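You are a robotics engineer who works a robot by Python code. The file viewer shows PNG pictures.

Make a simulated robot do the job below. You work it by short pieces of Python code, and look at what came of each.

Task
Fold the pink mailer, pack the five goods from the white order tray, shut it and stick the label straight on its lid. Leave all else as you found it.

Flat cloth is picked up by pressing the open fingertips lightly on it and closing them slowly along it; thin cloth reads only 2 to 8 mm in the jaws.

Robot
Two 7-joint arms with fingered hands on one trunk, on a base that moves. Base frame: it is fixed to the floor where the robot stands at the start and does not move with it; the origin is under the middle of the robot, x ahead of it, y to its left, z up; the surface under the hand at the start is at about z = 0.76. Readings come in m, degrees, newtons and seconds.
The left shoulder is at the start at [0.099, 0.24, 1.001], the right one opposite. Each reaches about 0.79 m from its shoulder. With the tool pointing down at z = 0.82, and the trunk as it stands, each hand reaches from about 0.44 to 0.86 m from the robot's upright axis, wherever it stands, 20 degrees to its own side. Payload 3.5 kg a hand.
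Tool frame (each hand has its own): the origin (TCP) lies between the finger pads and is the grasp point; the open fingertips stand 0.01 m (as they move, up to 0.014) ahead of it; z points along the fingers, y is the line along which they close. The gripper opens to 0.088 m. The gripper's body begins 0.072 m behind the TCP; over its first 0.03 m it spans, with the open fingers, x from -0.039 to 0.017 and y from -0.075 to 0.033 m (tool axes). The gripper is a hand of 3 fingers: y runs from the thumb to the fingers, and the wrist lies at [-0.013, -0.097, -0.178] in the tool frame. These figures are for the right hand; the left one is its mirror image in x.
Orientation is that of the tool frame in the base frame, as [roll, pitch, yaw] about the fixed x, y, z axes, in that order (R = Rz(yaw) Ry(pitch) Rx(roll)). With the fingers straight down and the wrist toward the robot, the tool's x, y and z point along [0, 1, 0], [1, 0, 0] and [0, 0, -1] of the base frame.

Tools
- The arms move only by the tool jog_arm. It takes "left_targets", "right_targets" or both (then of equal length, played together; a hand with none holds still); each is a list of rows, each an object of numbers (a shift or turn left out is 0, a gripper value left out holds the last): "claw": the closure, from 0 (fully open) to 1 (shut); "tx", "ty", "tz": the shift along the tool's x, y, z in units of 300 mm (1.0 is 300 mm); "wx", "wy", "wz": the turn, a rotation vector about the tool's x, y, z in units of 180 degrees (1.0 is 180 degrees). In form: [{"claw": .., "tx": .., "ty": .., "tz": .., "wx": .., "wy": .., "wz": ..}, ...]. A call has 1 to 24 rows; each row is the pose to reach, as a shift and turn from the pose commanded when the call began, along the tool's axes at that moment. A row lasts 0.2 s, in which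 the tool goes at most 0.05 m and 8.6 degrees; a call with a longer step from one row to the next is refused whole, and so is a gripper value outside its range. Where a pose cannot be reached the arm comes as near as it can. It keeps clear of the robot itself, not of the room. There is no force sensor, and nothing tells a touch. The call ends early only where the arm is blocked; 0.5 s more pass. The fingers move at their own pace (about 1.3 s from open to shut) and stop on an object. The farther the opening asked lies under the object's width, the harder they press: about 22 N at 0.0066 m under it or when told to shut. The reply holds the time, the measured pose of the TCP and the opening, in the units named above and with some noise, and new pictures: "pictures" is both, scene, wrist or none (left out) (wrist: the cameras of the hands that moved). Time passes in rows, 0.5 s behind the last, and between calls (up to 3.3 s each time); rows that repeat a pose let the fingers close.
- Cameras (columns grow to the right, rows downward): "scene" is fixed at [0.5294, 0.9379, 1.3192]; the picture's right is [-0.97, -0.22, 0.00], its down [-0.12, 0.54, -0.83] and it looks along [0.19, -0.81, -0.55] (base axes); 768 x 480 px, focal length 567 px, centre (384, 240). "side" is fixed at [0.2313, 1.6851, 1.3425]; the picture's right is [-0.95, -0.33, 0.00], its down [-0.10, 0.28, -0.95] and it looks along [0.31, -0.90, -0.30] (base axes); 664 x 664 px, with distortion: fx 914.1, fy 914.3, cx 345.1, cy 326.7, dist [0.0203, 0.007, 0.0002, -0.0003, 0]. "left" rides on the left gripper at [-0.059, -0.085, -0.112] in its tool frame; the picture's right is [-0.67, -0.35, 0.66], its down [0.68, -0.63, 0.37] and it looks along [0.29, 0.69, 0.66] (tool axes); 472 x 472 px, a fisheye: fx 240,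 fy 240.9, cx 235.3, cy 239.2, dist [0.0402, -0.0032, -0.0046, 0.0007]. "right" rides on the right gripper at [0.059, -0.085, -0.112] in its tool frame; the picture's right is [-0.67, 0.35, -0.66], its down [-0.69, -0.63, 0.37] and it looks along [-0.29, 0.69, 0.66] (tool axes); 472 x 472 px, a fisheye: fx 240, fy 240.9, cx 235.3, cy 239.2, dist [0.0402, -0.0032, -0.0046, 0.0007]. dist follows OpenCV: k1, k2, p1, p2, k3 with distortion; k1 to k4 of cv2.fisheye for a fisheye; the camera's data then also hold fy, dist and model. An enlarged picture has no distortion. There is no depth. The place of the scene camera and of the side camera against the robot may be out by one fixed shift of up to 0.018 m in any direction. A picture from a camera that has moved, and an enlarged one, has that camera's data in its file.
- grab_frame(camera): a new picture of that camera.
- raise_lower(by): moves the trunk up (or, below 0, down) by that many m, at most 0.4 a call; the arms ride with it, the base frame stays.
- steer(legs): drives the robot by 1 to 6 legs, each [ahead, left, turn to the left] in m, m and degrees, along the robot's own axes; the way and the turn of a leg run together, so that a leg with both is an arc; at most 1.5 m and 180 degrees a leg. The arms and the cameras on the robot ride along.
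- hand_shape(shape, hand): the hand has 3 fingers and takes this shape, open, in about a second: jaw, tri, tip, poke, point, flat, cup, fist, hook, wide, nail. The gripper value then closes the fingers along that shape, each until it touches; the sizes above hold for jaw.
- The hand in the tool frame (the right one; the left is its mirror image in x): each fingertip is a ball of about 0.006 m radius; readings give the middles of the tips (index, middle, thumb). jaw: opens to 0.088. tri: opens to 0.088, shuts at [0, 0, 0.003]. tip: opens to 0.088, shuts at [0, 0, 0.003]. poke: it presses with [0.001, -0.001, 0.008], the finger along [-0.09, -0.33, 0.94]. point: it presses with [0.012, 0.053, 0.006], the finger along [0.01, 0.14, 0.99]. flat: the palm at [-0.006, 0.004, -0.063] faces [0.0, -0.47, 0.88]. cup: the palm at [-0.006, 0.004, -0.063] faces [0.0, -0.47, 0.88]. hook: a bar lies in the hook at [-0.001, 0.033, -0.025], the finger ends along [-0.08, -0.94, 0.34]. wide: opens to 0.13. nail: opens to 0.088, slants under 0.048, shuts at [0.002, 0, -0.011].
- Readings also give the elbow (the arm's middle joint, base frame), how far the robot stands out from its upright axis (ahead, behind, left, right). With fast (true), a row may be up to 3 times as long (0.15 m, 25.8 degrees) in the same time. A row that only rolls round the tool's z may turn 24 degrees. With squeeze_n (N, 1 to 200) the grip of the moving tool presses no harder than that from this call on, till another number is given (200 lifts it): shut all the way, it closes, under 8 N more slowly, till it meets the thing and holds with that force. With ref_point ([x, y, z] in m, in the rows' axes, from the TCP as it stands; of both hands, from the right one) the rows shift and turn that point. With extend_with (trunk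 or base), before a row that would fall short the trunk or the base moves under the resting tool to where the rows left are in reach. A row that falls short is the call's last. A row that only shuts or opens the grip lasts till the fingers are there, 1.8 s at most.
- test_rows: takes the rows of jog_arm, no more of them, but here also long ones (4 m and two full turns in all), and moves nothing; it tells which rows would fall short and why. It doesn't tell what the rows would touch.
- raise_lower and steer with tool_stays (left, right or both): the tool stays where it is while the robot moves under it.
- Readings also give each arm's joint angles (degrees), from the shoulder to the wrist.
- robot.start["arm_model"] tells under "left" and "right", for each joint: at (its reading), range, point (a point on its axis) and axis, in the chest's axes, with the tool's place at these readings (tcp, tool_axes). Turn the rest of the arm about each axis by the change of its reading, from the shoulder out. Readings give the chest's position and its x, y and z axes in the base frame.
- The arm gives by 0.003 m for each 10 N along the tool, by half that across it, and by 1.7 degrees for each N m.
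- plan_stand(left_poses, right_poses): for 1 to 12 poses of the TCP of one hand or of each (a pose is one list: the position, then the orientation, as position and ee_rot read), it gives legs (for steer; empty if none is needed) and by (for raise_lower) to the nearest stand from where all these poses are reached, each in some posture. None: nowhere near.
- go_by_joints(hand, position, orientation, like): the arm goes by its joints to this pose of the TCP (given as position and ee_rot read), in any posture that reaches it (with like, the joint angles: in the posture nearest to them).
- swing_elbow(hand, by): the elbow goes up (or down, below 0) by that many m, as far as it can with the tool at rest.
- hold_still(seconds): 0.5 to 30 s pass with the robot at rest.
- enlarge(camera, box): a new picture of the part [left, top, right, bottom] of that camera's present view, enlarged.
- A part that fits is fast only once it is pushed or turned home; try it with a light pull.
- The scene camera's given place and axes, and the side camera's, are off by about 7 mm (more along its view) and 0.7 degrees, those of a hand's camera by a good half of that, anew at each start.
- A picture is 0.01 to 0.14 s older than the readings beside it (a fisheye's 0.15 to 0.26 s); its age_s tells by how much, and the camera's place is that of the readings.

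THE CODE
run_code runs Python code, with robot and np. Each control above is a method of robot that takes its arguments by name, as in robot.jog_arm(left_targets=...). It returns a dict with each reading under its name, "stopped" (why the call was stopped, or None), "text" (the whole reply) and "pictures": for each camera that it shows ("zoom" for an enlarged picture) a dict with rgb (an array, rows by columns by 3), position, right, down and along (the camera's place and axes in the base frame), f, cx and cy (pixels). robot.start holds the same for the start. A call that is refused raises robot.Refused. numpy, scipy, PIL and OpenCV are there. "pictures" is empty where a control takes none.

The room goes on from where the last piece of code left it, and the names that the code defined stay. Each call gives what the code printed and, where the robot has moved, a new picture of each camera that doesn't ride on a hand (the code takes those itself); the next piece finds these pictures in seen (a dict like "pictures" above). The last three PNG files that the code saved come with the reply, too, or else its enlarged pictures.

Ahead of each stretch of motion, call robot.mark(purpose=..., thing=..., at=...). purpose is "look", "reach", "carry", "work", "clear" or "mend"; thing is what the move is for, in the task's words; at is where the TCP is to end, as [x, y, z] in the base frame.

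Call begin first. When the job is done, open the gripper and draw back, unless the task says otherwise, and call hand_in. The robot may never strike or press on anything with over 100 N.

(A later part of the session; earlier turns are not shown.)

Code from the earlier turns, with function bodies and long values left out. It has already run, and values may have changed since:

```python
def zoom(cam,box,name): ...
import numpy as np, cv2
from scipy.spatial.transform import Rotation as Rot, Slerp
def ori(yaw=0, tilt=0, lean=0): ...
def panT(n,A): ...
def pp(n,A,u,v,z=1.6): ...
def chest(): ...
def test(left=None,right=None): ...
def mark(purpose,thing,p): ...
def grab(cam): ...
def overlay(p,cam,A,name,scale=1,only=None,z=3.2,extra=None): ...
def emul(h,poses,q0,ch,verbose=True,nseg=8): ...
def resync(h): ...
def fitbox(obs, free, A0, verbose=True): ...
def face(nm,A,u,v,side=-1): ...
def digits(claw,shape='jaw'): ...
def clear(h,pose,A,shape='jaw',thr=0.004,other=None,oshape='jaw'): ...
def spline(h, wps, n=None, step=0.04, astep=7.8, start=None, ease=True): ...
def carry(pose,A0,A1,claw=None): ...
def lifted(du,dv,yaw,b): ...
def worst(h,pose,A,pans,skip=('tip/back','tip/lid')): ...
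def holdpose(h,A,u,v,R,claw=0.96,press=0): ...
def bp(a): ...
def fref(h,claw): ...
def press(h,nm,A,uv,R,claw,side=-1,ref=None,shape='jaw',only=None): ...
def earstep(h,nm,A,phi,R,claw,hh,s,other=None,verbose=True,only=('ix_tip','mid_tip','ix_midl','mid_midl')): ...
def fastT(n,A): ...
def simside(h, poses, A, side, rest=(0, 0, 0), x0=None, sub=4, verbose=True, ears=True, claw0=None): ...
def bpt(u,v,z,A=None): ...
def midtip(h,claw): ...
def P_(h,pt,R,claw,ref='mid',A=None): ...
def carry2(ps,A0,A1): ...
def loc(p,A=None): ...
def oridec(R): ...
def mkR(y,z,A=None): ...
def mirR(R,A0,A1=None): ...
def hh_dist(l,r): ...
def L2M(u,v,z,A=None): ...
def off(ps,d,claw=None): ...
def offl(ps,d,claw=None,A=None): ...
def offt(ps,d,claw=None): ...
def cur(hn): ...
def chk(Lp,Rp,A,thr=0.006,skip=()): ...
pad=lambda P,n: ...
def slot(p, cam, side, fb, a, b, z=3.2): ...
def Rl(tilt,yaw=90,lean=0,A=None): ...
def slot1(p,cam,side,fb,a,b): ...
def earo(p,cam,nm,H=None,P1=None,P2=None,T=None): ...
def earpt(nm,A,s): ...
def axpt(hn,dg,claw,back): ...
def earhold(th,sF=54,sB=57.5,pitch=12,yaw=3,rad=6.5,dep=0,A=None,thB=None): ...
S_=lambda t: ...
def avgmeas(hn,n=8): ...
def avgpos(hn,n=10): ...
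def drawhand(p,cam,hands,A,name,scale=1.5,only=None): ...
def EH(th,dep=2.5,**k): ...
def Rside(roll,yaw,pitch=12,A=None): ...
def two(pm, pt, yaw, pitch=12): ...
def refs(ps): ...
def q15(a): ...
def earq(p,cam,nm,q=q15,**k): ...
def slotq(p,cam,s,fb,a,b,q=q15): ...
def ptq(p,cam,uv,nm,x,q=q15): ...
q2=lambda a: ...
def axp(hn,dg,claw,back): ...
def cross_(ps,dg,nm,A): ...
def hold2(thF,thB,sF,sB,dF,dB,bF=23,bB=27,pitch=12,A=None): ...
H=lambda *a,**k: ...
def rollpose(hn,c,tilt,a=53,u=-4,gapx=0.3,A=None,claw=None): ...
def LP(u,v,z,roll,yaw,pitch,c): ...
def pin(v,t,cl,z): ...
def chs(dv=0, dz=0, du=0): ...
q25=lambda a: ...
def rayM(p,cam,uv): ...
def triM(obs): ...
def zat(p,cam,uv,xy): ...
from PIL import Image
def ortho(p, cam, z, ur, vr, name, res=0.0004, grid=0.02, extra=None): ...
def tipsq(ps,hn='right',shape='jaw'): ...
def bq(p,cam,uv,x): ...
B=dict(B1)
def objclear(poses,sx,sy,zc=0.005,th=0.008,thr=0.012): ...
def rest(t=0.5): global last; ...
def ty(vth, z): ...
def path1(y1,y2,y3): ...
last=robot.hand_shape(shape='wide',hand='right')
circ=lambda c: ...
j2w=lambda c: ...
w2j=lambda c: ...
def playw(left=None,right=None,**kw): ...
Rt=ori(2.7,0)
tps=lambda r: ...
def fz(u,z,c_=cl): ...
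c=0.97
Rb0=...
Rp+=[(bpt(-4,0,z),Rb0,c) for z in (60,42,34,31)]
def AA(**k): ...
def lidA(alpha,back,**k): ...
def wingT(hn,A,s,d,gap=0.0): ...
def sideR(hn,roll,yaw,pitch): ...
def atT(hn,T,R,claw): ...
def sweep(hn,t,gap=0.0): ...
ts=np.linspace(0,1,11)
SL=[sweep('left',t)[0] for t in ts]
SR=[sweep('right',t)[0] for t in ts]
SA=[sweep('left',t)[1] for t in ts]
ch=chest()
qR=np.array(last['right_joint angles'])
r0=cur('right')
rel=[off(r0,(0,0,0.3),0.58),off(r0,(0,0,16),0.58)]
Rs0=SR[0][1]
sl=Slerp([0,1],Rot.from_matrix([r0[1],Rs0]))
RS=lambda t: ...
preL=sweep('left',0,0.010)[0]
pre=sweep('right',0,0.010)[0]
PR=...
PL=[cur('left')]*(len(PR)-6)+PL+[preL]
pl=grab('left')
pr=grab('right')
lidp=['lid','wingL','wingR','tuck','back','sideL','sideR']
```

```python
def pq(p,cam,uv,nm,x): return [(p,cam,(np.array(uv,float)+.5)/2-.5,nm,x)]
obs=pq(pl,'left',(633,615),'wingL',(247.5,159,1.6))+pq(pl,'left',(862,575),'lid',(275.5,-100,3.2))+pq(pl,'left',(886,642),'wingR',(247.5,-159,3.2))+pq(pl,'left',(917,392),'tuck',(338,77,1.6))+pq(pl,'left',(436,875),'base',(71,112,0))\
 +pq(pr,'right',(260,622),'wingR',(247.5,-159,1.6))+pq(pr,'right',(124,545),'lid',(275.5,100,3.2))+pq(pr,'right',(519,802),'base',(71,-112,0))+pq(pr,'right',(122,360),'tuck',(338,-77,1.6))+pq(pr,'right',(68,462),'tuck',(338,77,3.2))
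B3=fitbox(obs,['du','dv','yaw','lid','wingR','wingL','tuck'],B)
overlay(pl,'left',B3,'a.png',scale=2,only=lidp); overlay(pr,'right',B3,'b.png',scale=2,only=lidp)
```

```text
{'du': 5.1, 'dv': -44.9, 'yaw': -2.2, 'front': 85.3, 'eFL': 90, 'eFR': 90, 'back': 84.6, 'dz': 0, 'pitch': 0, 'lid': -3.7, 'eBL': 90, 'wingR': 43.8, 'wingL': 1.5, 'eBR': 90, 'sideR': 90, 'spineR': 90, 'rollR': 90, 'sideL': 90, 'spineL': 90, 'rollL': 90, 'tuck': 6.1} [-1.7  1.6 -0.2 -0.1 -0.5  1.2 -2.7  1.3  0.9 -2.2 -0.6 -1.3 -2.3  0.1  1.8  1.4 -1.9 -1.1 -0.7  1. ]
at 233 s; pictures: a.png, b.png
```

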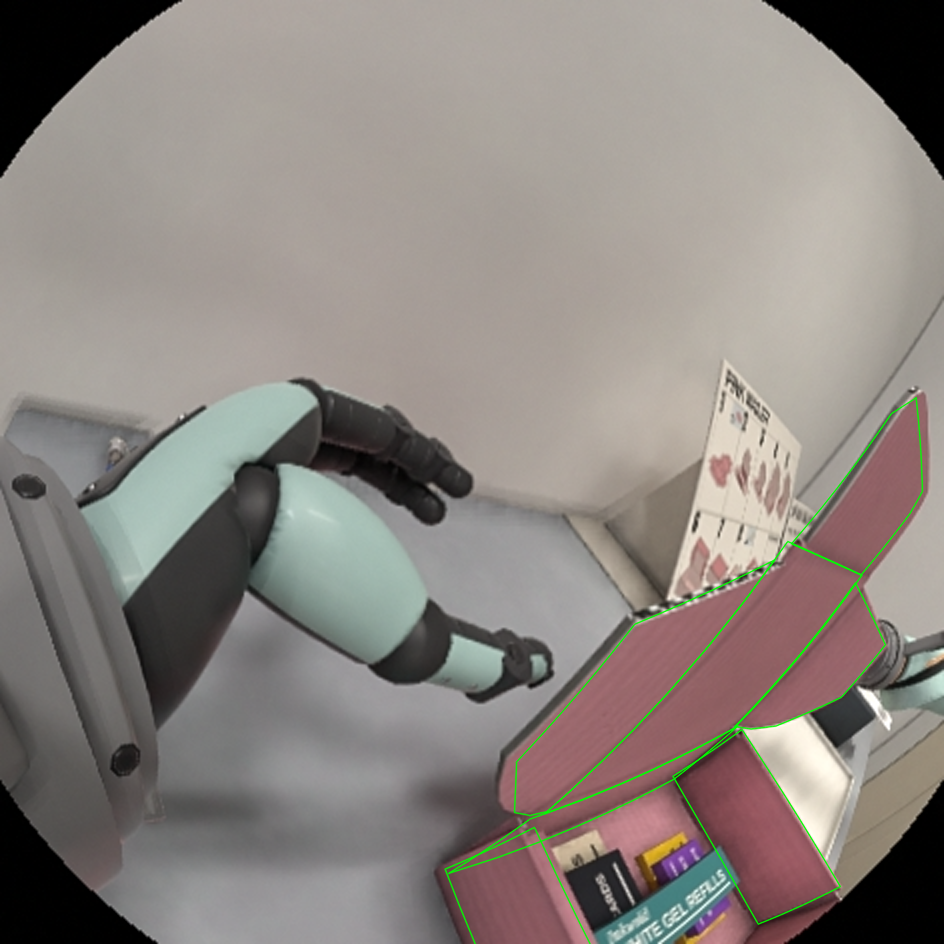

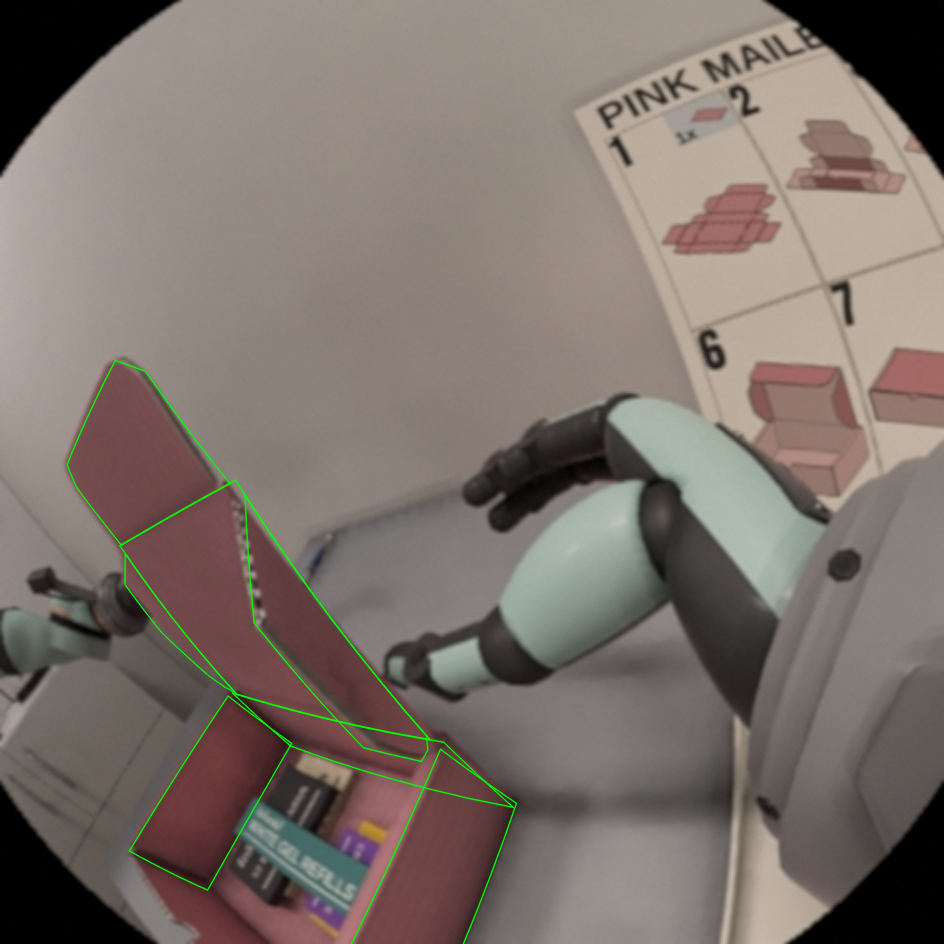

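```python
B=dict(B3); B.update(du=6.0,lid=-3.2,wingR=43,wingL=1,tuck=5)
resync('left'); resync('right')
def sweep(hn,t,gap=0.0):
    A=lidA(98.5-3*min(1,2*t),84.6+2.4*min(1,2*t),wingL=103*t,wingR=43+60*t)
    d=49-5*t; R=sideR(hn,10*t,-10*t,12)
    return atT(hn,wingT(hn,A,70,d,gap),R,0.33),A
ts=np.linspace(0,0.55,8)
SL=[sweep('left',t)[0] for t in ts]; SR=[sweep('right',t)[0] for t in ts]
mark('work','mailer lid wings: fold in',sweep('right',1)[0][0])
r=playw(left=SL,right=SR)
A=sweep('left',0.55)[1]
pl=grab('left'); pr=grab('right')
overlay(pl,'left',A,'a.png',scale=2,only=lidp); overlay(pr,'right',A,'b.png',scale=2,only=lidp)
```

```text
left p [ 94.1  80.7 147.7] dev [ 1.3 -0.9  0.5] rot dev 0.4 w 0.0584 q [72.3, 50.3, -89.8, 69.3, 28.6, 40.1, 109.1] elb [-0.2   0.39  0.31] 
    tips [[127.3, 70.5, 156.5], [129.2, 74.5, 141.3], [58.8, 84.4, 143.3]]
right p [  74.7 -166.3  147.8] dev [-0.  -2.2 -0.2] rot dev 0.3 w 0.061 q [60.7, 60.8, -76.6, 78.0, 20.2, 36.5, 113.1] elb [-0.24 -0.46  0.3 ] 
    tips [[108.6, -158.5, 155.5], [110.1, -162.8, 141.5], [39.2, -166.0, 143.4]]
at 235 s; pictures: scene, side, a.png, b.png
```

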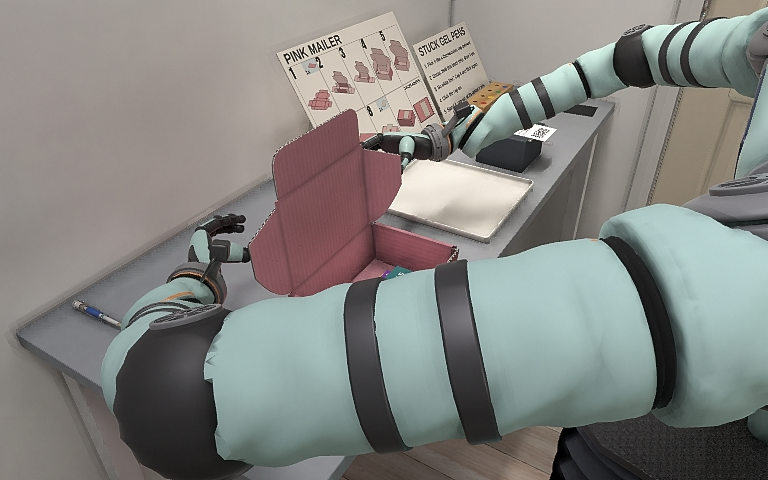

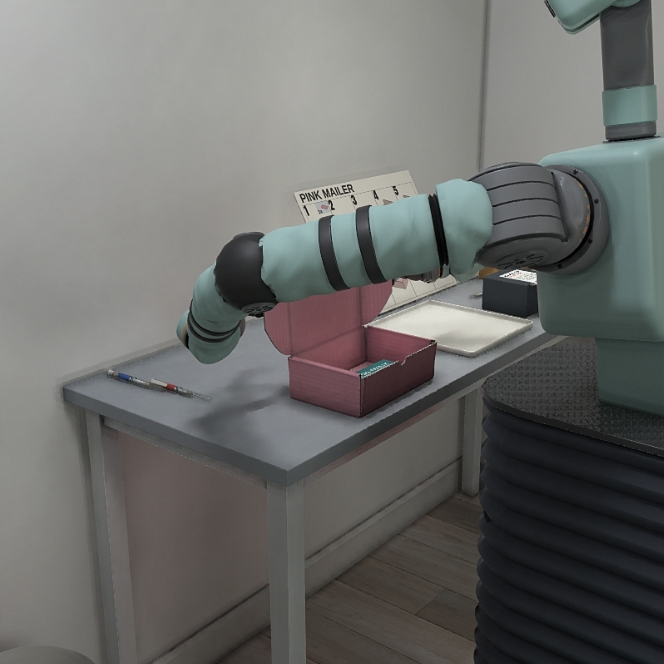

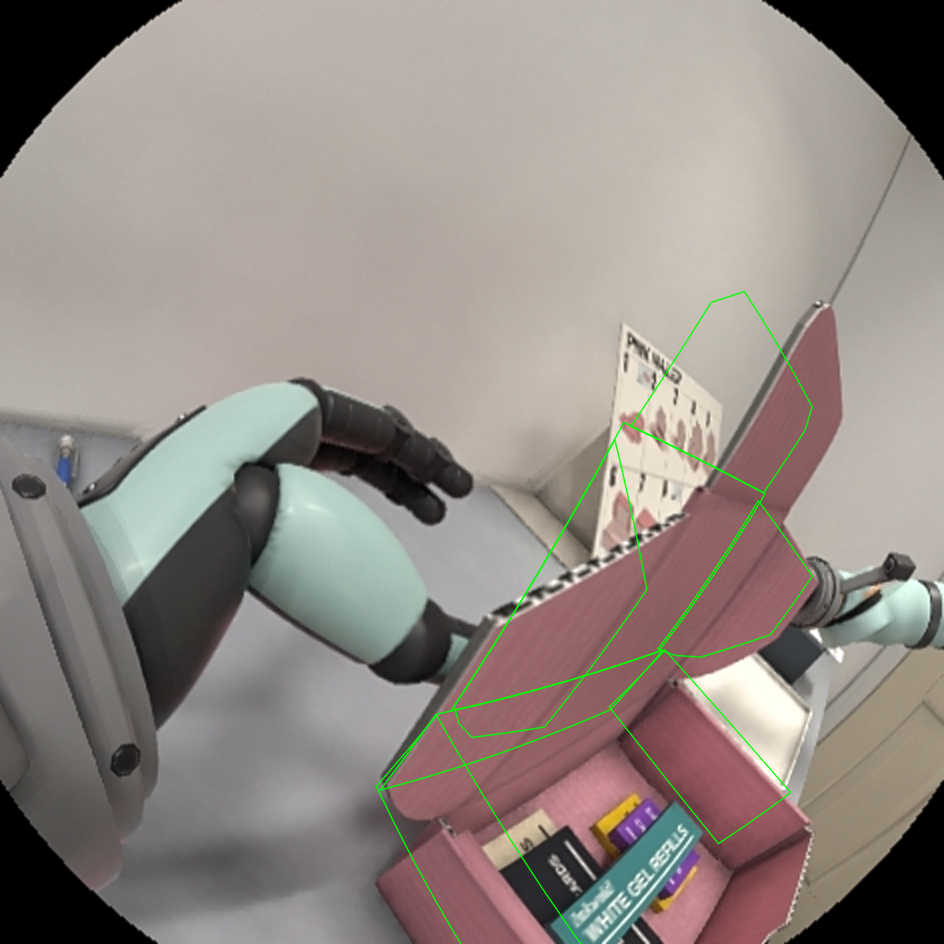

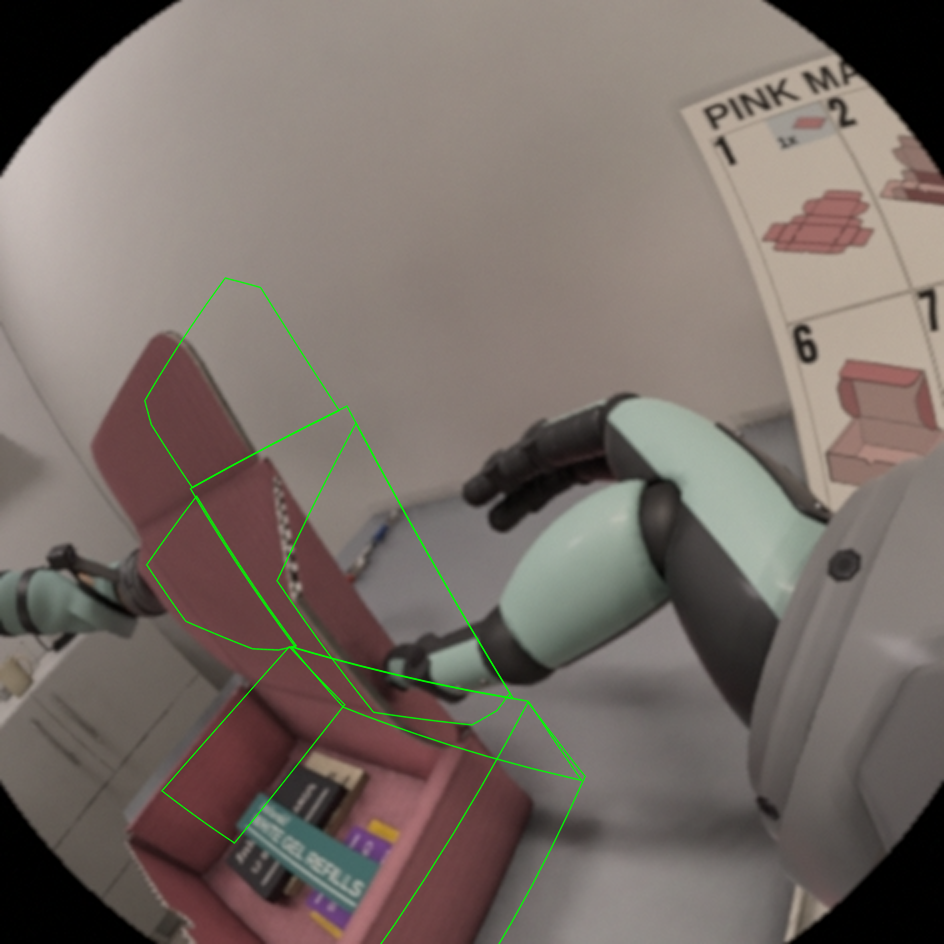

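```python
zs=zoom('side',[250,260,480,440],'c.png')
obs=pq(pl,'left',(492,618),'wingL',(247.5,159,1.6))+pq(pl,'left',(784,517),'lid',(275.5,-100,3.2))+pq(pl,'left',(816,575),'wingR',(247.5,-159,3.2))+pq(pl,'left',(822,304),'tuck',(338,77,1.6))+pq(pl,'left',(378,885),'base',(71,112,0))\
 +pq(pr,'right',(299,598),'wingR',(247.5,-159,1.6))+pq(pr,'right',(139,529),'lid',(275.5,100,3.2))+pq(pr,'right',(532,802),'base',(71,-112,0))+pq(pr,'right',(168,333),'tuck',(338,-77,1.6))+pq(pr,'right',(92,447),'tuck',(338,77,3.2))
B3=fitbox(obs,['du','dv','yaw','lid','wingR','wingL','tuck'],B)
overlay(pl,'left',B3,'a.png',scale=2,only=lidp); overlay(pr,'right',B3,'b.png',scale=2,only=lidp); overlay(zs,'side',B3,'c.png',scale=1.5,only=lidp+['front'])
```

```text
{'du': -27.5, 'dv': -31.2, 'yaw': 3.9, 'front': 85.3, 'eFL': 90, 'eFR': 90, 'back': 84.6, 'dz': 0, 'pitch': 0, 'lid': 1.0, 'eBL': 90, 'wingR': 44.1, 'wingL': -0.6, 'eBR': 90, 'sideR': 90, 'spineR': 90, 'rollR': 90, 'sideL': 90, 'spineL': 90, 'rollL': 90, 'tuck': -0.5} [-1.7  1.5  0.7 -2.5 -0.6  2.9 -0.2  1.2 -1.3 -0.9 -0.5 -1.8 -2.3  1.1  3.2  3.  -2.  -3.7  0.2 -3. ]
at 235 s; pictures: a.png, b.png, c.png
```

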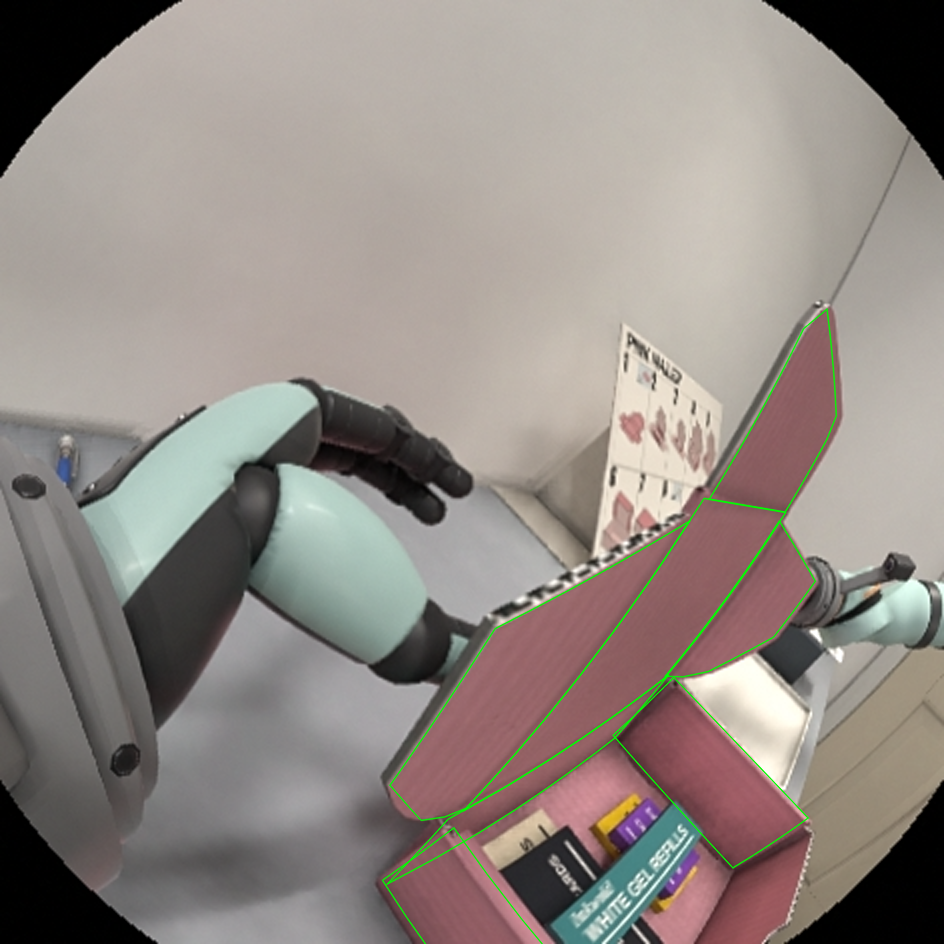

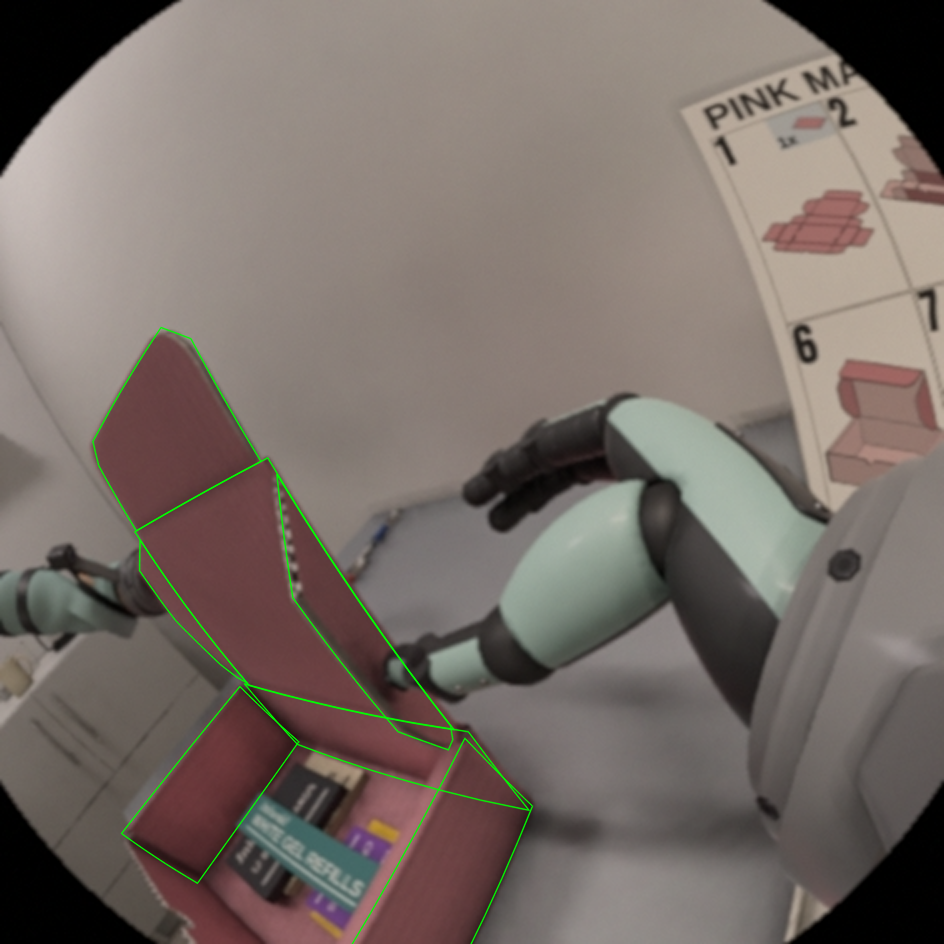

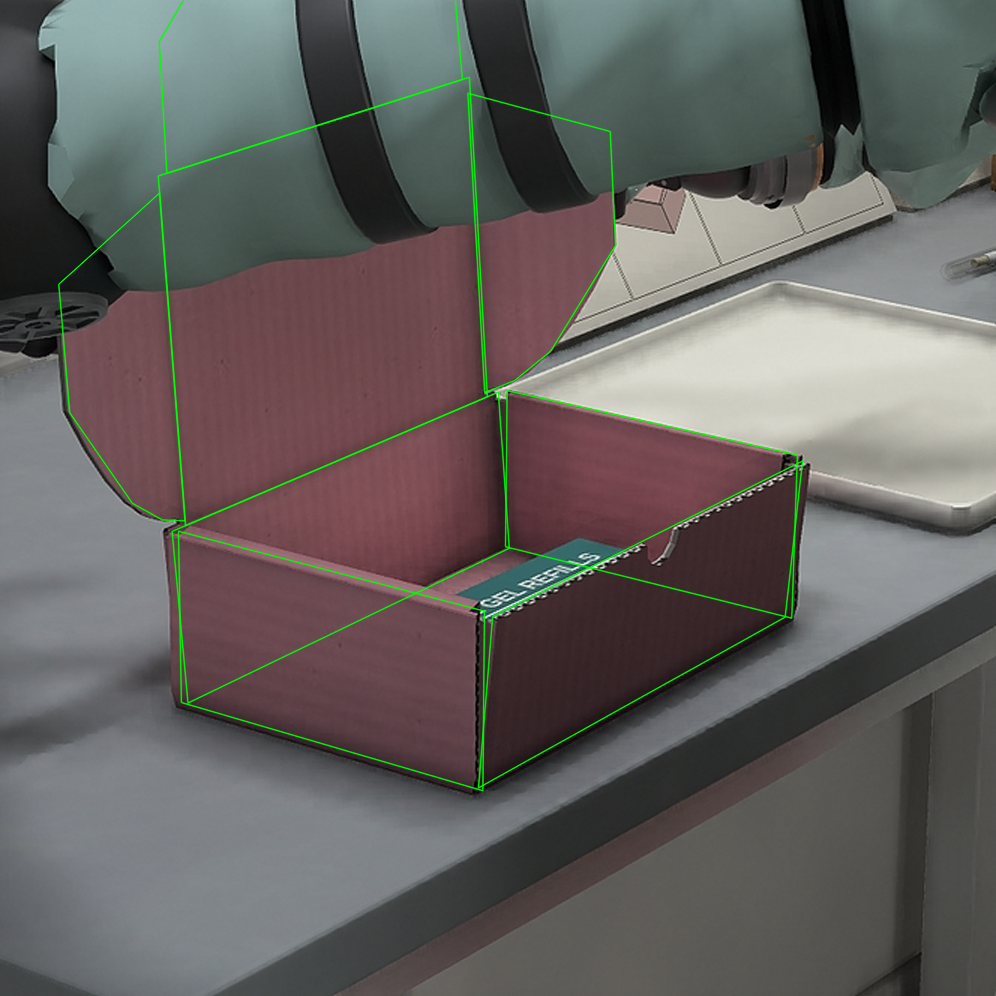

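```python
B=dict(B3); B.update(tuck=1,wingL=0); resync('left'); resync('right')
def lidax(A):
    R,t=panT('lid',A); return R[:,0],R[:,1],R[:,2]   # e_s, e_v, inner normal
def onwing(hn,A,s,d,psi,p,claw,nofs=0.0):
    sg=1 if hn=='left' else -1; es,ev,en=lidax(A); ev=ev*sg; a=np.radians(psi); pr_=np.radians(p)
    w=ev*np.cos(a)+en*np.sin(a); m=-en*np.cos(a)+ev*np.sin(a); z=-w*np.cos(pr_)-es*np.sin(pr_)
    R=np.array([np.cross(m,z),m,z]).T; nm='wingL' if sg>0 else 'wingR'
    c=pp(nm,A,139+s,sg*(100+d),1.6)-panT(nm,A)[0][:,2]*nofs/1000
    return (c-R@np.array([0.001*sg,0,0.003]),R,claw)
print(np.round(lidax(B),2))
s0,d0=92,46
def state_(t1,t2):
    # t1: wings, t2: lid
    wl=np.interp(t1,[0,0.15,0.3,0.45,0.7,1],[0,12,28,44,70,97]); wr=np.interp(t1,[0,0.45,0.7,1],[44,48,71,97])
    pL=np.interp(t1,[0,0.15,0.3,0.45,0.7,1],[0,22,40,52,64,74]); pR=np.interp(t1,[0,0.45,0.7,1],[44,52,64,74])
    al=np.interp(t2,[0,1],[94.4,48]); bk=np.interp(t2,[0,0.3,1],[84.6,87,87])
    A=lidA(al,bk,wingL=wl,wingR=wr,du=B['du']+(20-B['du'])*t2,dv=B['dv']+(-35-B['dv'])*t2,yaw=B['yaw']*(1-t2))
    p=22+t2*36
    return onwing('left',A,s0,d0,pL,p,1.0),onwing('right',A,s0,d0,pR,p,1.0),A
TT=[(t,0) for t in np.linspace(0,1,8)]+[(1,t) for t in np.linspace(0,1,6)[1:]]
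S_=[state_(*t) for t in TT]
chk([s[0] for s in S_],[s[1] for s in S_],[s[2] for s in S_],thr=0.015,skip=('wingL','wingR'))
print([hh_dist(s[0],s[1])[0] for s in S_])
ch=chest(); qR=np.array(last['right_joint angles']); qL=np.array(last['left_joint angles'])
emul('left',[s[0] for s in S_],qL,ch); emul('right',[s[1] for s in S_],qR,ch)
t=test(left=[s[0] for s in S_],right=[s[1] for s in S_])
```

```text
[[ 0.08  0.01  1.  ]
 [-0.07  1.    0.  ]
 [-0.99 -0.07  0.08]]
0 L [ 84 148 164]  | R [  50 -135  167]  | 
1 L [ 74 147 165]  | R [  49 -134  167]  | 
2 L [ 62 143 166]  | R [  49 -133  167]  | 
3 L [ 51 136 167]  | R [  48 -132  167]  | 
4 L [ 43 127 167]  | R [  42 -125  167]  | 
5 L [ 38 116 168]  | R [  38 -115  168]  | 
6 L [ 36 106 168]  | R [  36 -105  168]  | 
7 L [ 36  95 168]  | R [ 36 -95 168]  | (7, 'wrist', 'wrist')
8 L [ 19  95 160]  | R [ 19 -95 160]  | (3, 'wrist', 'wrist')
9 L [  5  95 151]  | R [  5 -95 151]  | (-3, 'wrist', 'wrist')
10 L [ -7  95 139]  | R [ -7 -95 139]  | (-11, 'wrist', 'wrist')
11 L [-17  95 125]  | R [-17 -95 125]  | (-20, 'wrist', 'wrist')
12 L [-24  95 110]  | R [-24 -95 110]  | (-29, 'wrist', 'wrist')
[262, 258, 236, 194, 146, 96, 56, 7, 3, -3, -11, -20, -29]
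     [0.046 0.123 0.164] err 0.000 marg 44 [ 63.  68. -75. 100.  51.   2. 106.] elbow [-0.26  0.46  0.34]
     [0.036 0.121 0.165] err 0.000 marg 30 [ 26.  41. -24. 114.  37. -48. 115.] elbow [-0.34  0.41  0.16]
     [0.024 0.116 0.166] err 0.000 marg 22 [ 18.  15. -15. 122.  17. -70. 116.] elbow [-0.38  0.29  0.09]
     [0.014 0.108 0.167] err 0.000 marg 21 [ 16.   4. -18. 123.  -1. -78. 124.] elbow [-0.39  0.24  0.08]
     [0.007 0.098 0.167] err 0.000 marg 21 [ 16.  -1. -23. 122. -12. -84. 133.] elbow [-0.4   0.21  0.08]
     [0.003 0.087 0.168] err 0.000 marg 18 [ 17.  -5. -27. 119. -21. -90. 140.] elbow [-0.39  0.19  0.09]
     [0.001 0.077 0.168] err 0.000 marg 15 [ 18.  -8. -29. 115. -26. -94. 146.] elbow [-0.39  0.17  0.09]
     [0.002 0.066 0.168] err 0.000 marg 12 [ 20. -11. -30. 111. -30. -99. 152.] elbow [-0.38  0.15  0.1 ]
     [-0.004  0.064  0.16 ] err 0.000 marg 12 [ 17. -10. -32. 110. -36. -94. 152.] elbow [-0.4   0.16  0.09]
     [-0.008  0.062  0.151] err 0.000 marg 13 [ 15. -10. -33. 109. -42. -89. 152.] elbow [-0.41  0.16  0.09]
     [-0.009  0.061  0.139] err 0.000 marg 13 [ 13. -10. -33. 106. -49. -84. 154.] elbow [-0.42  0.16  0.09]
     [-0.008  0.06   0.125] err 0.000 marg 12 [ 11. -11. -33. 102. -56. -78. 157.] elbow [-0.43  0.15  0.09]
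     [-0.004  0.06   0.11 ] err 0.000 marg 10 [  9. -13. -31.  97. -65. -73. 161.] elbow [-0.44  0.15  0.09]
     [ 0.032 -0.162  0.167] err 0.000 marg 23 [ 19.  24. -14. 121.  24. -67. 118.] elbow [-0.37 -0.36  0.11]
     [ 0.031 -0.162  0.167] err 0.000 marg 22 [ 17.  16. -10. 122.  21. -70. 113.] elbow [-0.38 -0.32  0.09]
     [ 0.03  -0.161  0.167] err 0.000 marg 22 [ 17.  13. -10. 122.  17. -71. 113.] elbow [-0.38 -0.31  0.09]
     [ 0.029 -0.16   0.167] err 0.000 marg 22 [ 17.  11. -11. 122.  13. -73. 115.] elbow [-0.38 -0.29  0.09]
     [ 0.023 -0.153  0.167] err 0.000 marg 21 [ 16.   6. -14. 123.   3. -77. 121.] elbow [-0.39 -0.27  0.08]
     [ 0.018 -0.143  0.168] err 0.000 marg 21 [ 16.   2. -18. 122.  -7. -82. 128.] elbow [-0.39 -0.25  0.08]
     [ 0.015 -0.134  0.168] err 0.000 marg 22 [ 17.  -1. -21. 121. -14. -86. 134.] elbow [-0.39 -0.23  0.08]
     [ 0.015 -0.124  0.168] err 0.000 marg 19 [ 18.  -4. -24. 118. -21. -90. 139.] elbow [-0.39 -0.21  0.09]
     [ 0.006 -0.126  0.16 ] err 0.000 marg 19 [ 15.  -4. -26. 118. -27. -85. 140.] elbow [-0.4  -0.21  0.08]
     [-0.    -0.127  0.151] err 0.000 marg 19 [ 12.  -4. -27. 116. -35. -80. 142.] elbow [-0.42 -0.21  0.08]
     [-0.004 -0.128  0.139] err 0.000 marg 18 [  9.  -5. -27. 114. -43. -76. 145.] elbow [-0.43 -0.21  0.08]
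     [-0.005 -0.129  0.125] err 0.000 marg 17 [  7.  -6. -27. 110. -52. -71. 150.] elbow [-0.44 -0.2   0.08]
     [-0.004 -0.13   0.11 ] err 0.000 marg 14 [  6.  -9. -26. 105. -62. -67. 155.] elbow [-0.45 -0.19  0.08]
left hand would fall short: row 9, 10, 11, 12, 13 (row 9: the arm would meet the other arm; short by 0.009 m and 3.0 degrees; another posture of the arm reaches the last pose; with extend_with the robot looks for a place from which the rows are in reach)
left fingertips at the last pose, as now bent (base frame): [[0.748, 0.404, 0.882], [0.746, 0.408, 0.868], [0.708, 0.348, 0.863]]
right fingertips at the last pose, as now bent (base frame): [[0.66, 0.167, 0.88], [0.654, 0.166, 0.867], [0.668, 0.236, 0.863]]
at 235 s; pictures: scene, side
```

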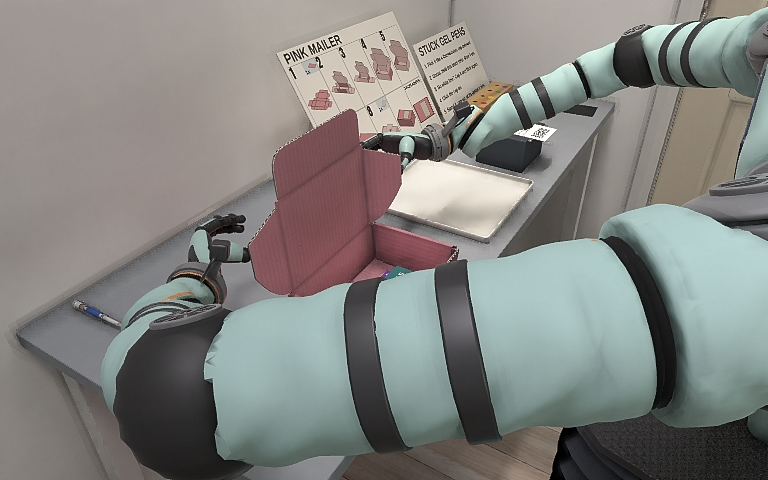

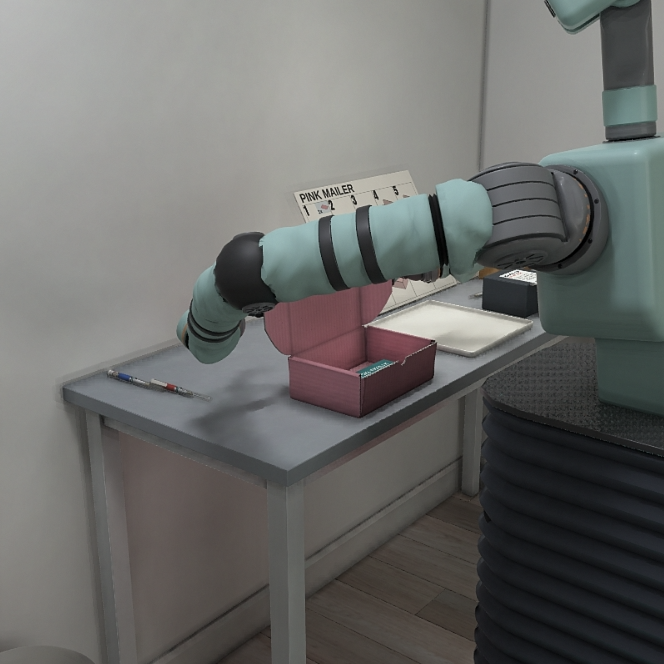

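```python
B0=dict(B); s0,d0=92,46
def boxat(k,**kw):  # k: 0..1 share of the way back from the table's edge
    return dict(du=B0['du']+(30-B0['du'])*k,dv=B0['dv']+(-35-B0['dv'])*k,yaw=B0['yaw']*(1-k),**kw)
def st1(t):
    wl=np.interp(t,[0,0.25,0.5,0.75,1],[0,12,28,46,64]); wr=np.interp(t,[0,0.6,1],[44,48,64])
    pL=np.interp(t,[0,0.25,0.5,0.75,1],[0,22,38,47,50]); pR=np.interp(t,[0,1],[40,50])
    A=lidA(94.4,84.6,**boxat(0.55*t,wingL=wl,wingR=wr))
    return onwing('left',A,s0,d0,pL,22,1.0),onwing('right',A,s0,d0,pR,22,1.0),A
def padon(hn,A,R,claw,s,d,into=0.0):
    sg=1 if hn=='left' else -1; F,n=face('wingL' if sg>0 else 'wingR',A,139+s,sg*(100+d),side=-1)
    D=digits(claw); tp=[R@(np.array(D[k][3])/1000*[-sg,1,1]) for k in ('ix','mid')]; m=(tp[0]+tp[1])/2
    lo=min(x@n for x in tp)-m@n
    return (F+n*(0.006-lo-into)-m,R,claw)
RL1,RR1=st1(1)[0][1],st1(1)[1][1]
def st2(t,t2=0):
    w=64+36*t; cl_=max(0.66,1-0.34*t/0.6)
    A=lidA(np.interp(t2,[0,1],[94.4,43]),np.interp(t2,[0,0.3,1],[84.6,87,87]),**boxat(0.55+0.15*t+0.3*t2,wingL=w,wingR=w))
    return padon('left',A,RL1,cl_,s0,44-2*t),padon('right',A,RR1,cl_,s0,44-2*t),A
S_=[st1(t) for t in np.linspace(0,1,5)]+[st2(t) for t in np.linspace(0,1,5)]+[st2(1,t) for t in np.linspace(0,1,6)[1:]]
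chk([s[0] for s in S_],[s[1] for s in S_],[s[2] for s in S_],thr=0.012)
print([hh_dist(s[0],s[1])[0] for s in S_]); print([{k:v for k,v in clear('left',s[0],s[2],thr=0.008).items() if k.startswith('th')} for s in S_[5:]])
l0,r0=cur('left'),cur('right'); gL,gR=st1(0)[:2]
wR=lambda d,nofs,psi,p,c_: onwing('right',B0,s0-4,d,psi,p,c_,nofs)
wL=lambda d,nofs,psi,p,c_: onwing('left',B0,s0-4,d,psi,p,c_,nofs)
GL=spline('left',[offl(l0,(4,35,4)),offl(l0,(2,64,10),0.42),wL(80,12,0,19,0.55),wL(68,0,0,22,0.6),(gL[0],gL[1],0.62)],step=0.028)
GR=spline('right',[offl(r0,(-6,-20,3)),offl(r0,(-26,-44,10),0.42),wR(82,10,32,19,0.55),wR(68,0,40,22,0.6),(gR[0],gR[1],0.62)],step=0.028)
n=max(len(GL),len(GR)); GL=pad(GL,n); GR=pad(GR,n)
chk(GL,GR,B0,thr=0.012)
t=test(left=GL[1::2]+[s[0] for s in S_],right=GR[1::2]+[s[1] for s in S_])
```

```text
0 L [ 84 148 164] wingL:ix_tip -2 | R [  50 -135  167] wingR:ix_tip -2 | 
1 L [ 73 147 165] wingL:ix_tip -2 | R [  49 -134  167] wingR:ix_tip -2 | 
2 L [ 61 143 166] wingL:ix_tip -2 | R [  48 -133  167] wingR:ix_tip -2 | 
3 L [ 49 134 167] wingL:ix_tip -2 | R [  45 -129  167] wingR:ix_tip -2 | 
4 L [ 41 122 167] wingL:ix_tip -3 | R [  41 -122  167] wingR:ix_tip -3 | 
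5 L [ 42 124 168] wingL:th_tip -4 | R [  42 -124  168] wingR:th_tip -4 | 
6 L [ 35 113 169] wingL:ix_tip 0 | R [  35 -113  169] wingR:ix_tip 0 | 
7 L [ 29 102 169] wingL:ix_tip 0 | R [  29 -103  169] wingR:ix_tip 0 | 
8 L [ 26  94 169] wingL:ix_tip 0 | R [ 26 -94 169] wingR:ix_tip 0 | 
9 L [ 26  88 169] wingL:ix_tip 0 | R [ 26 -88 169] wingR:ix_tip 0 | 
10 L [  8  88 162] wingL:ix_tip 0 | R [  7 -88 162] wingR:ix_tip 0 | 
11 L [ -8  88 151] wingL:ix_tip 0 | R [ -8 -88 151] wingR:ix_tip 0 | 
12 L [-20  88 138] wingL:ix_tip 0 | R [-21 -89 138] wingR:ix_tip 0 | 
13 L [-30  88 123] wingL:ix_tip 0 | R [-31 -89 123] wingR:ix_tip 0 | 
14 L [-37  88 106] wingL:ix_tip 0 | R [-38 -89 106] wingR:ix_tip 0 | 
[263, 257, 245, 205, 173, 178, 157, 135, 118, 106, 106, 106, 107, 107, 107]
[{'th_prox/wingL': -2, 'th_tip/wingL': -4}, {'th_prox/wingL': 6, 'th_tip/wingL': 5}, {}, {}, {}, {}, {}, {}, {}, {}]
0 L [132 131 151] wingL:th_tip 7 | R [  85 -166  152]  | 
1 L [132 161 156] wingL:th_tip 11 | R [  67 -186  158]  | 
2 L [124 174 158]  | R [  57 -184  160]  | 
3 L [106 181 159]  | R [  47 -182  162]  | 
4 L [ 86 176 160]  | R [  39 -178  163]  | 
5 L [ 84 148 164]  | R [  34 -173  164]  | 
6 L [ 84 148 164]  | R [  32 -168  164]  | 
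7 L [ 84 148 164]  | R [  34 -153  164]  | 
8 L [ 84 148 164]  | R [  50 -135  167]  | 
every row is in reach
left fingertips at the last pose, as now bent (base frame): [[0.754, 0.387, 0.869], [0.75, 0.392, 0.855], [0.691, 0.353, 0.867]]
right fingertips at the last pose, as now bent (base frame): [[0.676, 0.177, 0.867], [0.669, 0.175, 0.855], [0.648, 0.243, 0.866]]
at 235 s; pictures: scene, side
```

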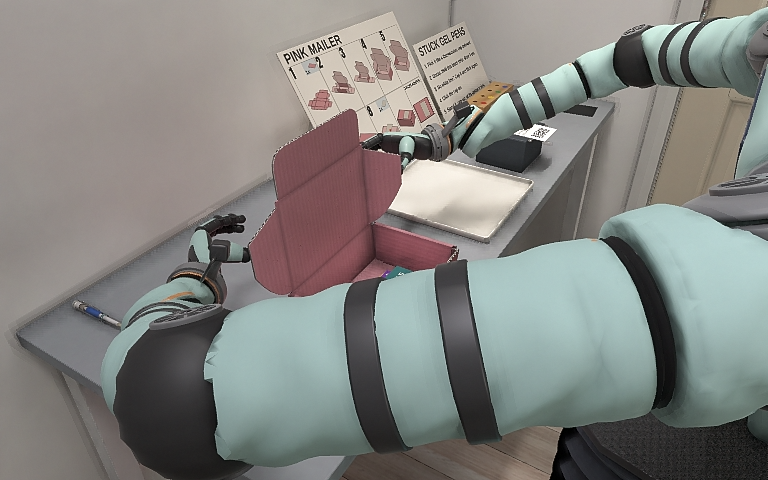

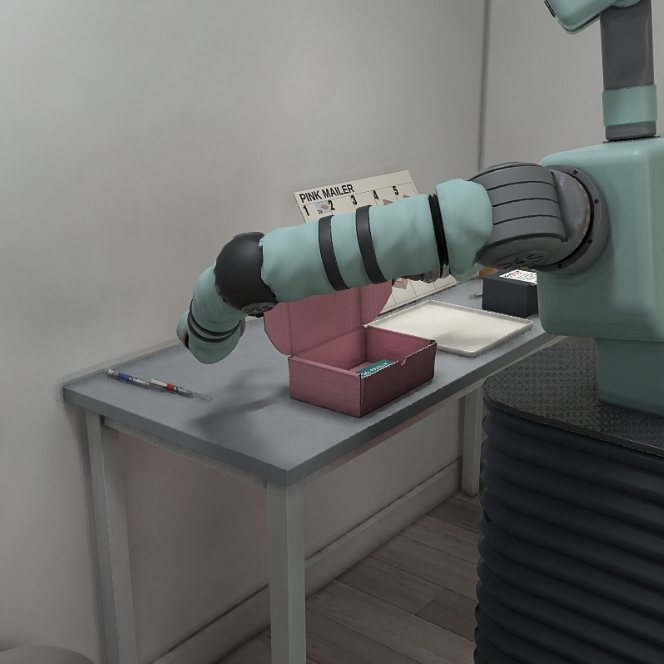

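```python
GL=spline('left',[offl(l0,(6,35,4)),offl(l0,(4,64,10),0.42),wL(80,12,0,19,0.55),wL(68,2,0,22,0.6),offl((gL[0],gL[1],0.62),(2,0,0))],n=8)
GL=GL+[GL[-1]]*2; GR=pad(GR,len(GL))
chk(GL,GR,B0,thr=0.012)
mark('mend','mailer lid wings: regrip at the tips',gR[0])
r=playw(left=GL,right=GR)
pl=grab('left'); pr=grab('right')
overlay(pl,'left',B0,'a.png',scale=2,only=lidp); overlay(pr,'right',B0,'b.png',scale=2,only=lidp)
```

```text
0 L [134 127 150] wingL:th_tip 8 | R [  85 -166  152]  | 
1 L [135 153 155] wingL:th_tip 10 | R [  67 -186  158]  | 
2 L [131 169 158]  | R [  57 -184  160]  | 
3 L [124 175 158]  | R [  47 -182  162]  | 
4 L [113 179 158]  | R [  39 -178  163]  | 
5 L [101 182 159]  | R [  34 -173  164]  | 
6 L [ 86 172 160]  | R [  32 -168  164]  | 
7 L [ 86 148 164]  | R [  34 -153  164]  | 
8 L [ 86 148 164]  | R [  50 -135  167]  | 
9 L [ 86 148 164]  | R [  50 -135  167]  | 
left p [ 47.1 124.5 165.1] dev [-0.8  1.8  1. ] rot dev 0.2 w 0.0343 q [63.6, 68.3, -75.3, 100.4, 48.1, 1.9, 108.9] elb [-0.26  0.46  0.34] 
    tips [[70.3, 121.2, 166.8], [69.3, 126.0, 154.1], [24.2, 121.0, 166.7]]
right p [  31.3 -162.4  165.8] dev [-0.5  0.  -0.8] rot dev 0.2 w 0.0339 q [21.4, 35.9, -19.2, 120.5, 27.1, -61.7, 125.0] elb [-0.36 -0.41  0.14] 
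    tips [[52.8, -172.4, 168.0], [48.4, -176.6, 154.7], [13.9, -147.1, 166.7]]
at 238 s; pictures: scene, side, a.png, b.png
```

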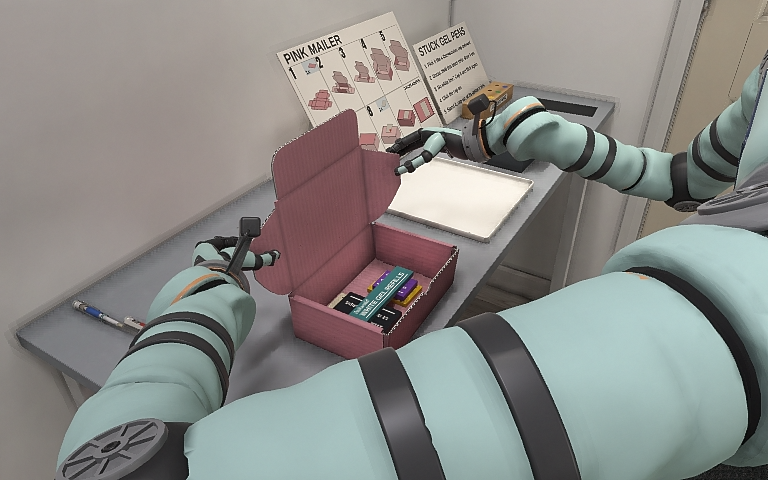

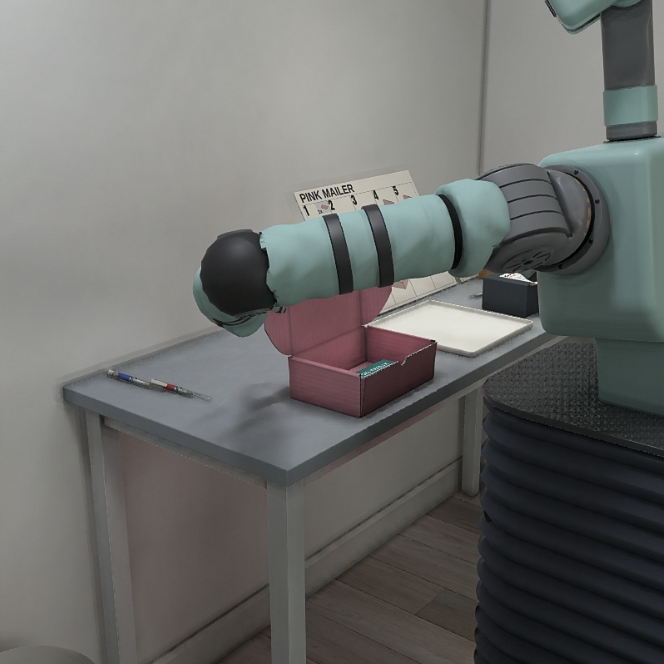

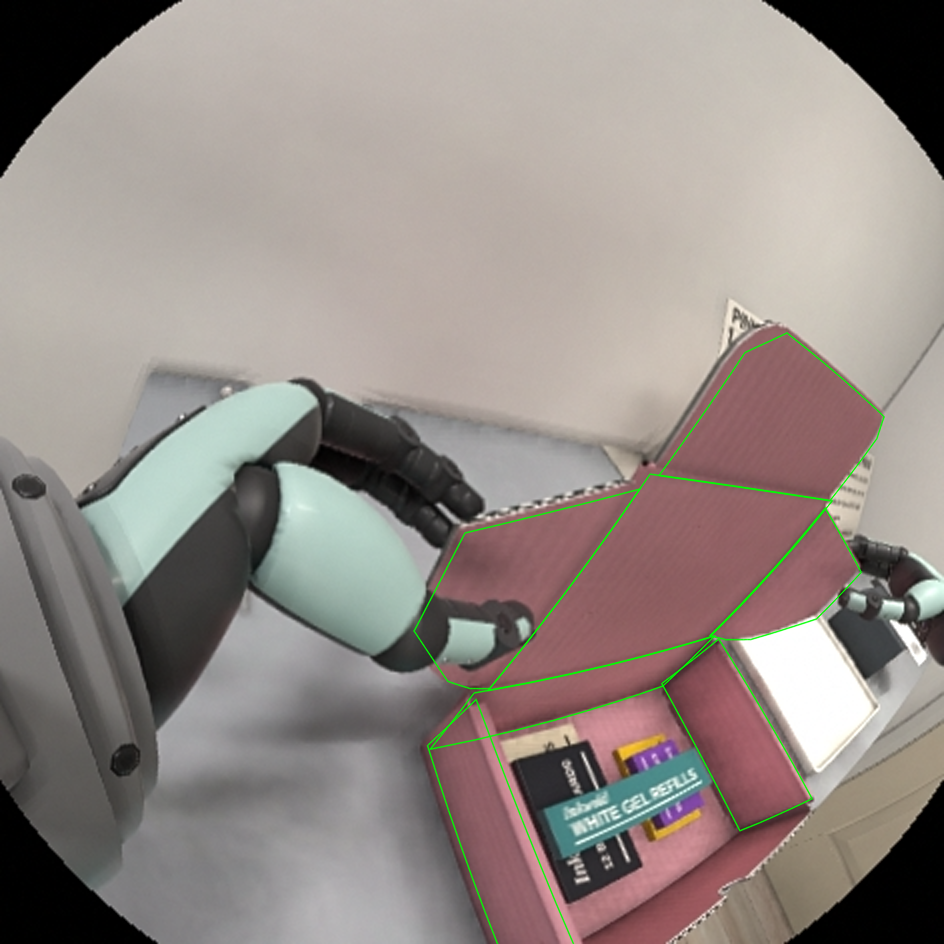

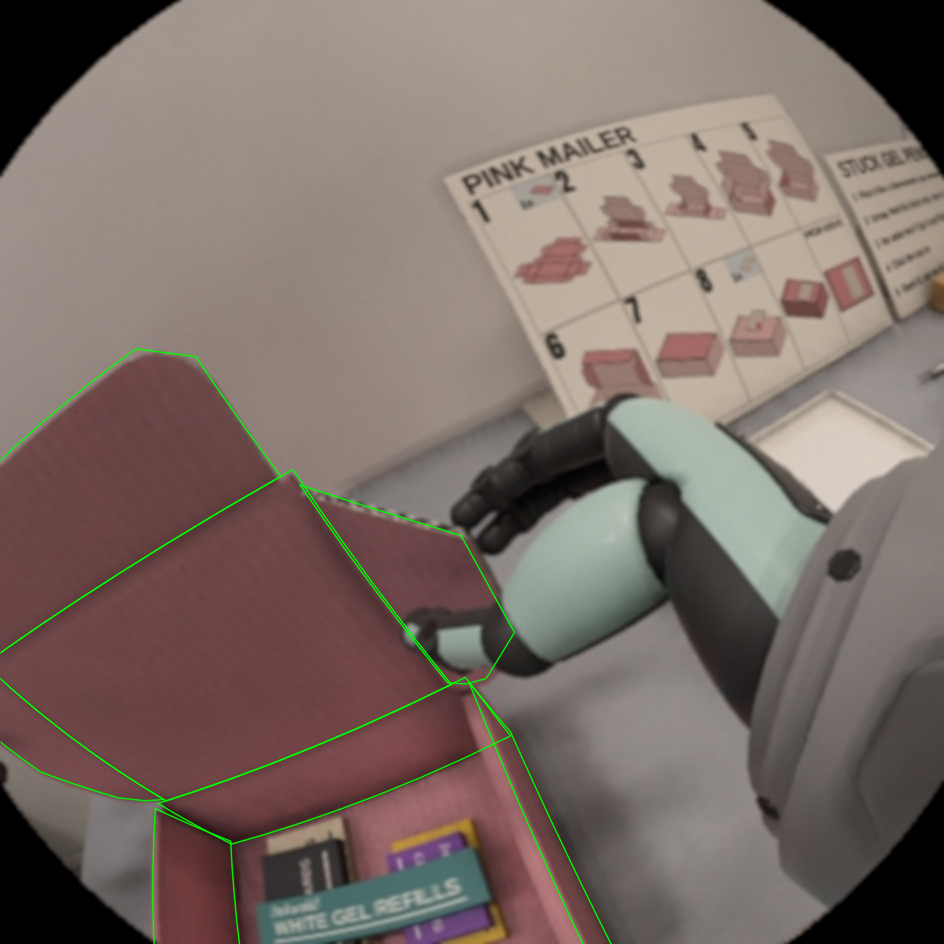

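```python
resync('left'); resync('right')
cL=[(gL[0],gL[1],c_) for c_ in (0.78,0.92,1.0,1.0)]; cR=[(gR[0],gR[1],c_) for c_ in (0.78,0.92,1.0,1.0)]
S_=[st1(t) for t in np.linspace(0,1,15)[1:]]
mark('work','mailer lid wings: fold in',S_[-1][1][0])
r=playw(left=cL+[s[0] for s in S_],right=cR+[s[1] for s in S_],squeeze_n=200)
A=S_[-1][2]
pl=grab('left'); pr=grab('right')
overlay(pl,'left',A,'a.png',scale=2,only=lidp); overlay(pr,'right',A,'b.png',scale=2,only=lidp)
```

```text
left p [ 40.2  91.8 165.9] dev [-0.8  2.2 -1.5] rot dev 0.2 w 0.0052 q [28.4, 20.9, -30.3, 117.6, 6.7, -85.2, 147.0] elb [-0.33  0.31  0.12] 
    tips [[46.0, 93.0, 169.3], [41.8, 98.8, 154.3], [38.2, 90.3, 165.6]]
right p [  49.6 -156.5  167.9] dev [ 1.1 -2.8  0.5] rot dev 0.8 w 0.0018 q [23.3, 22.7, -19.1, 118.9, 13.0, -75.4, 132.6] elb [-0.35 -0.34  0.11] 
    tips [[56.1, -157.5, 172.1], [50.2, -160.6, 159.9], [47.1, -150.0, 168.8]]
at 244 s; pictures: scene, side, a.png, b.png
```

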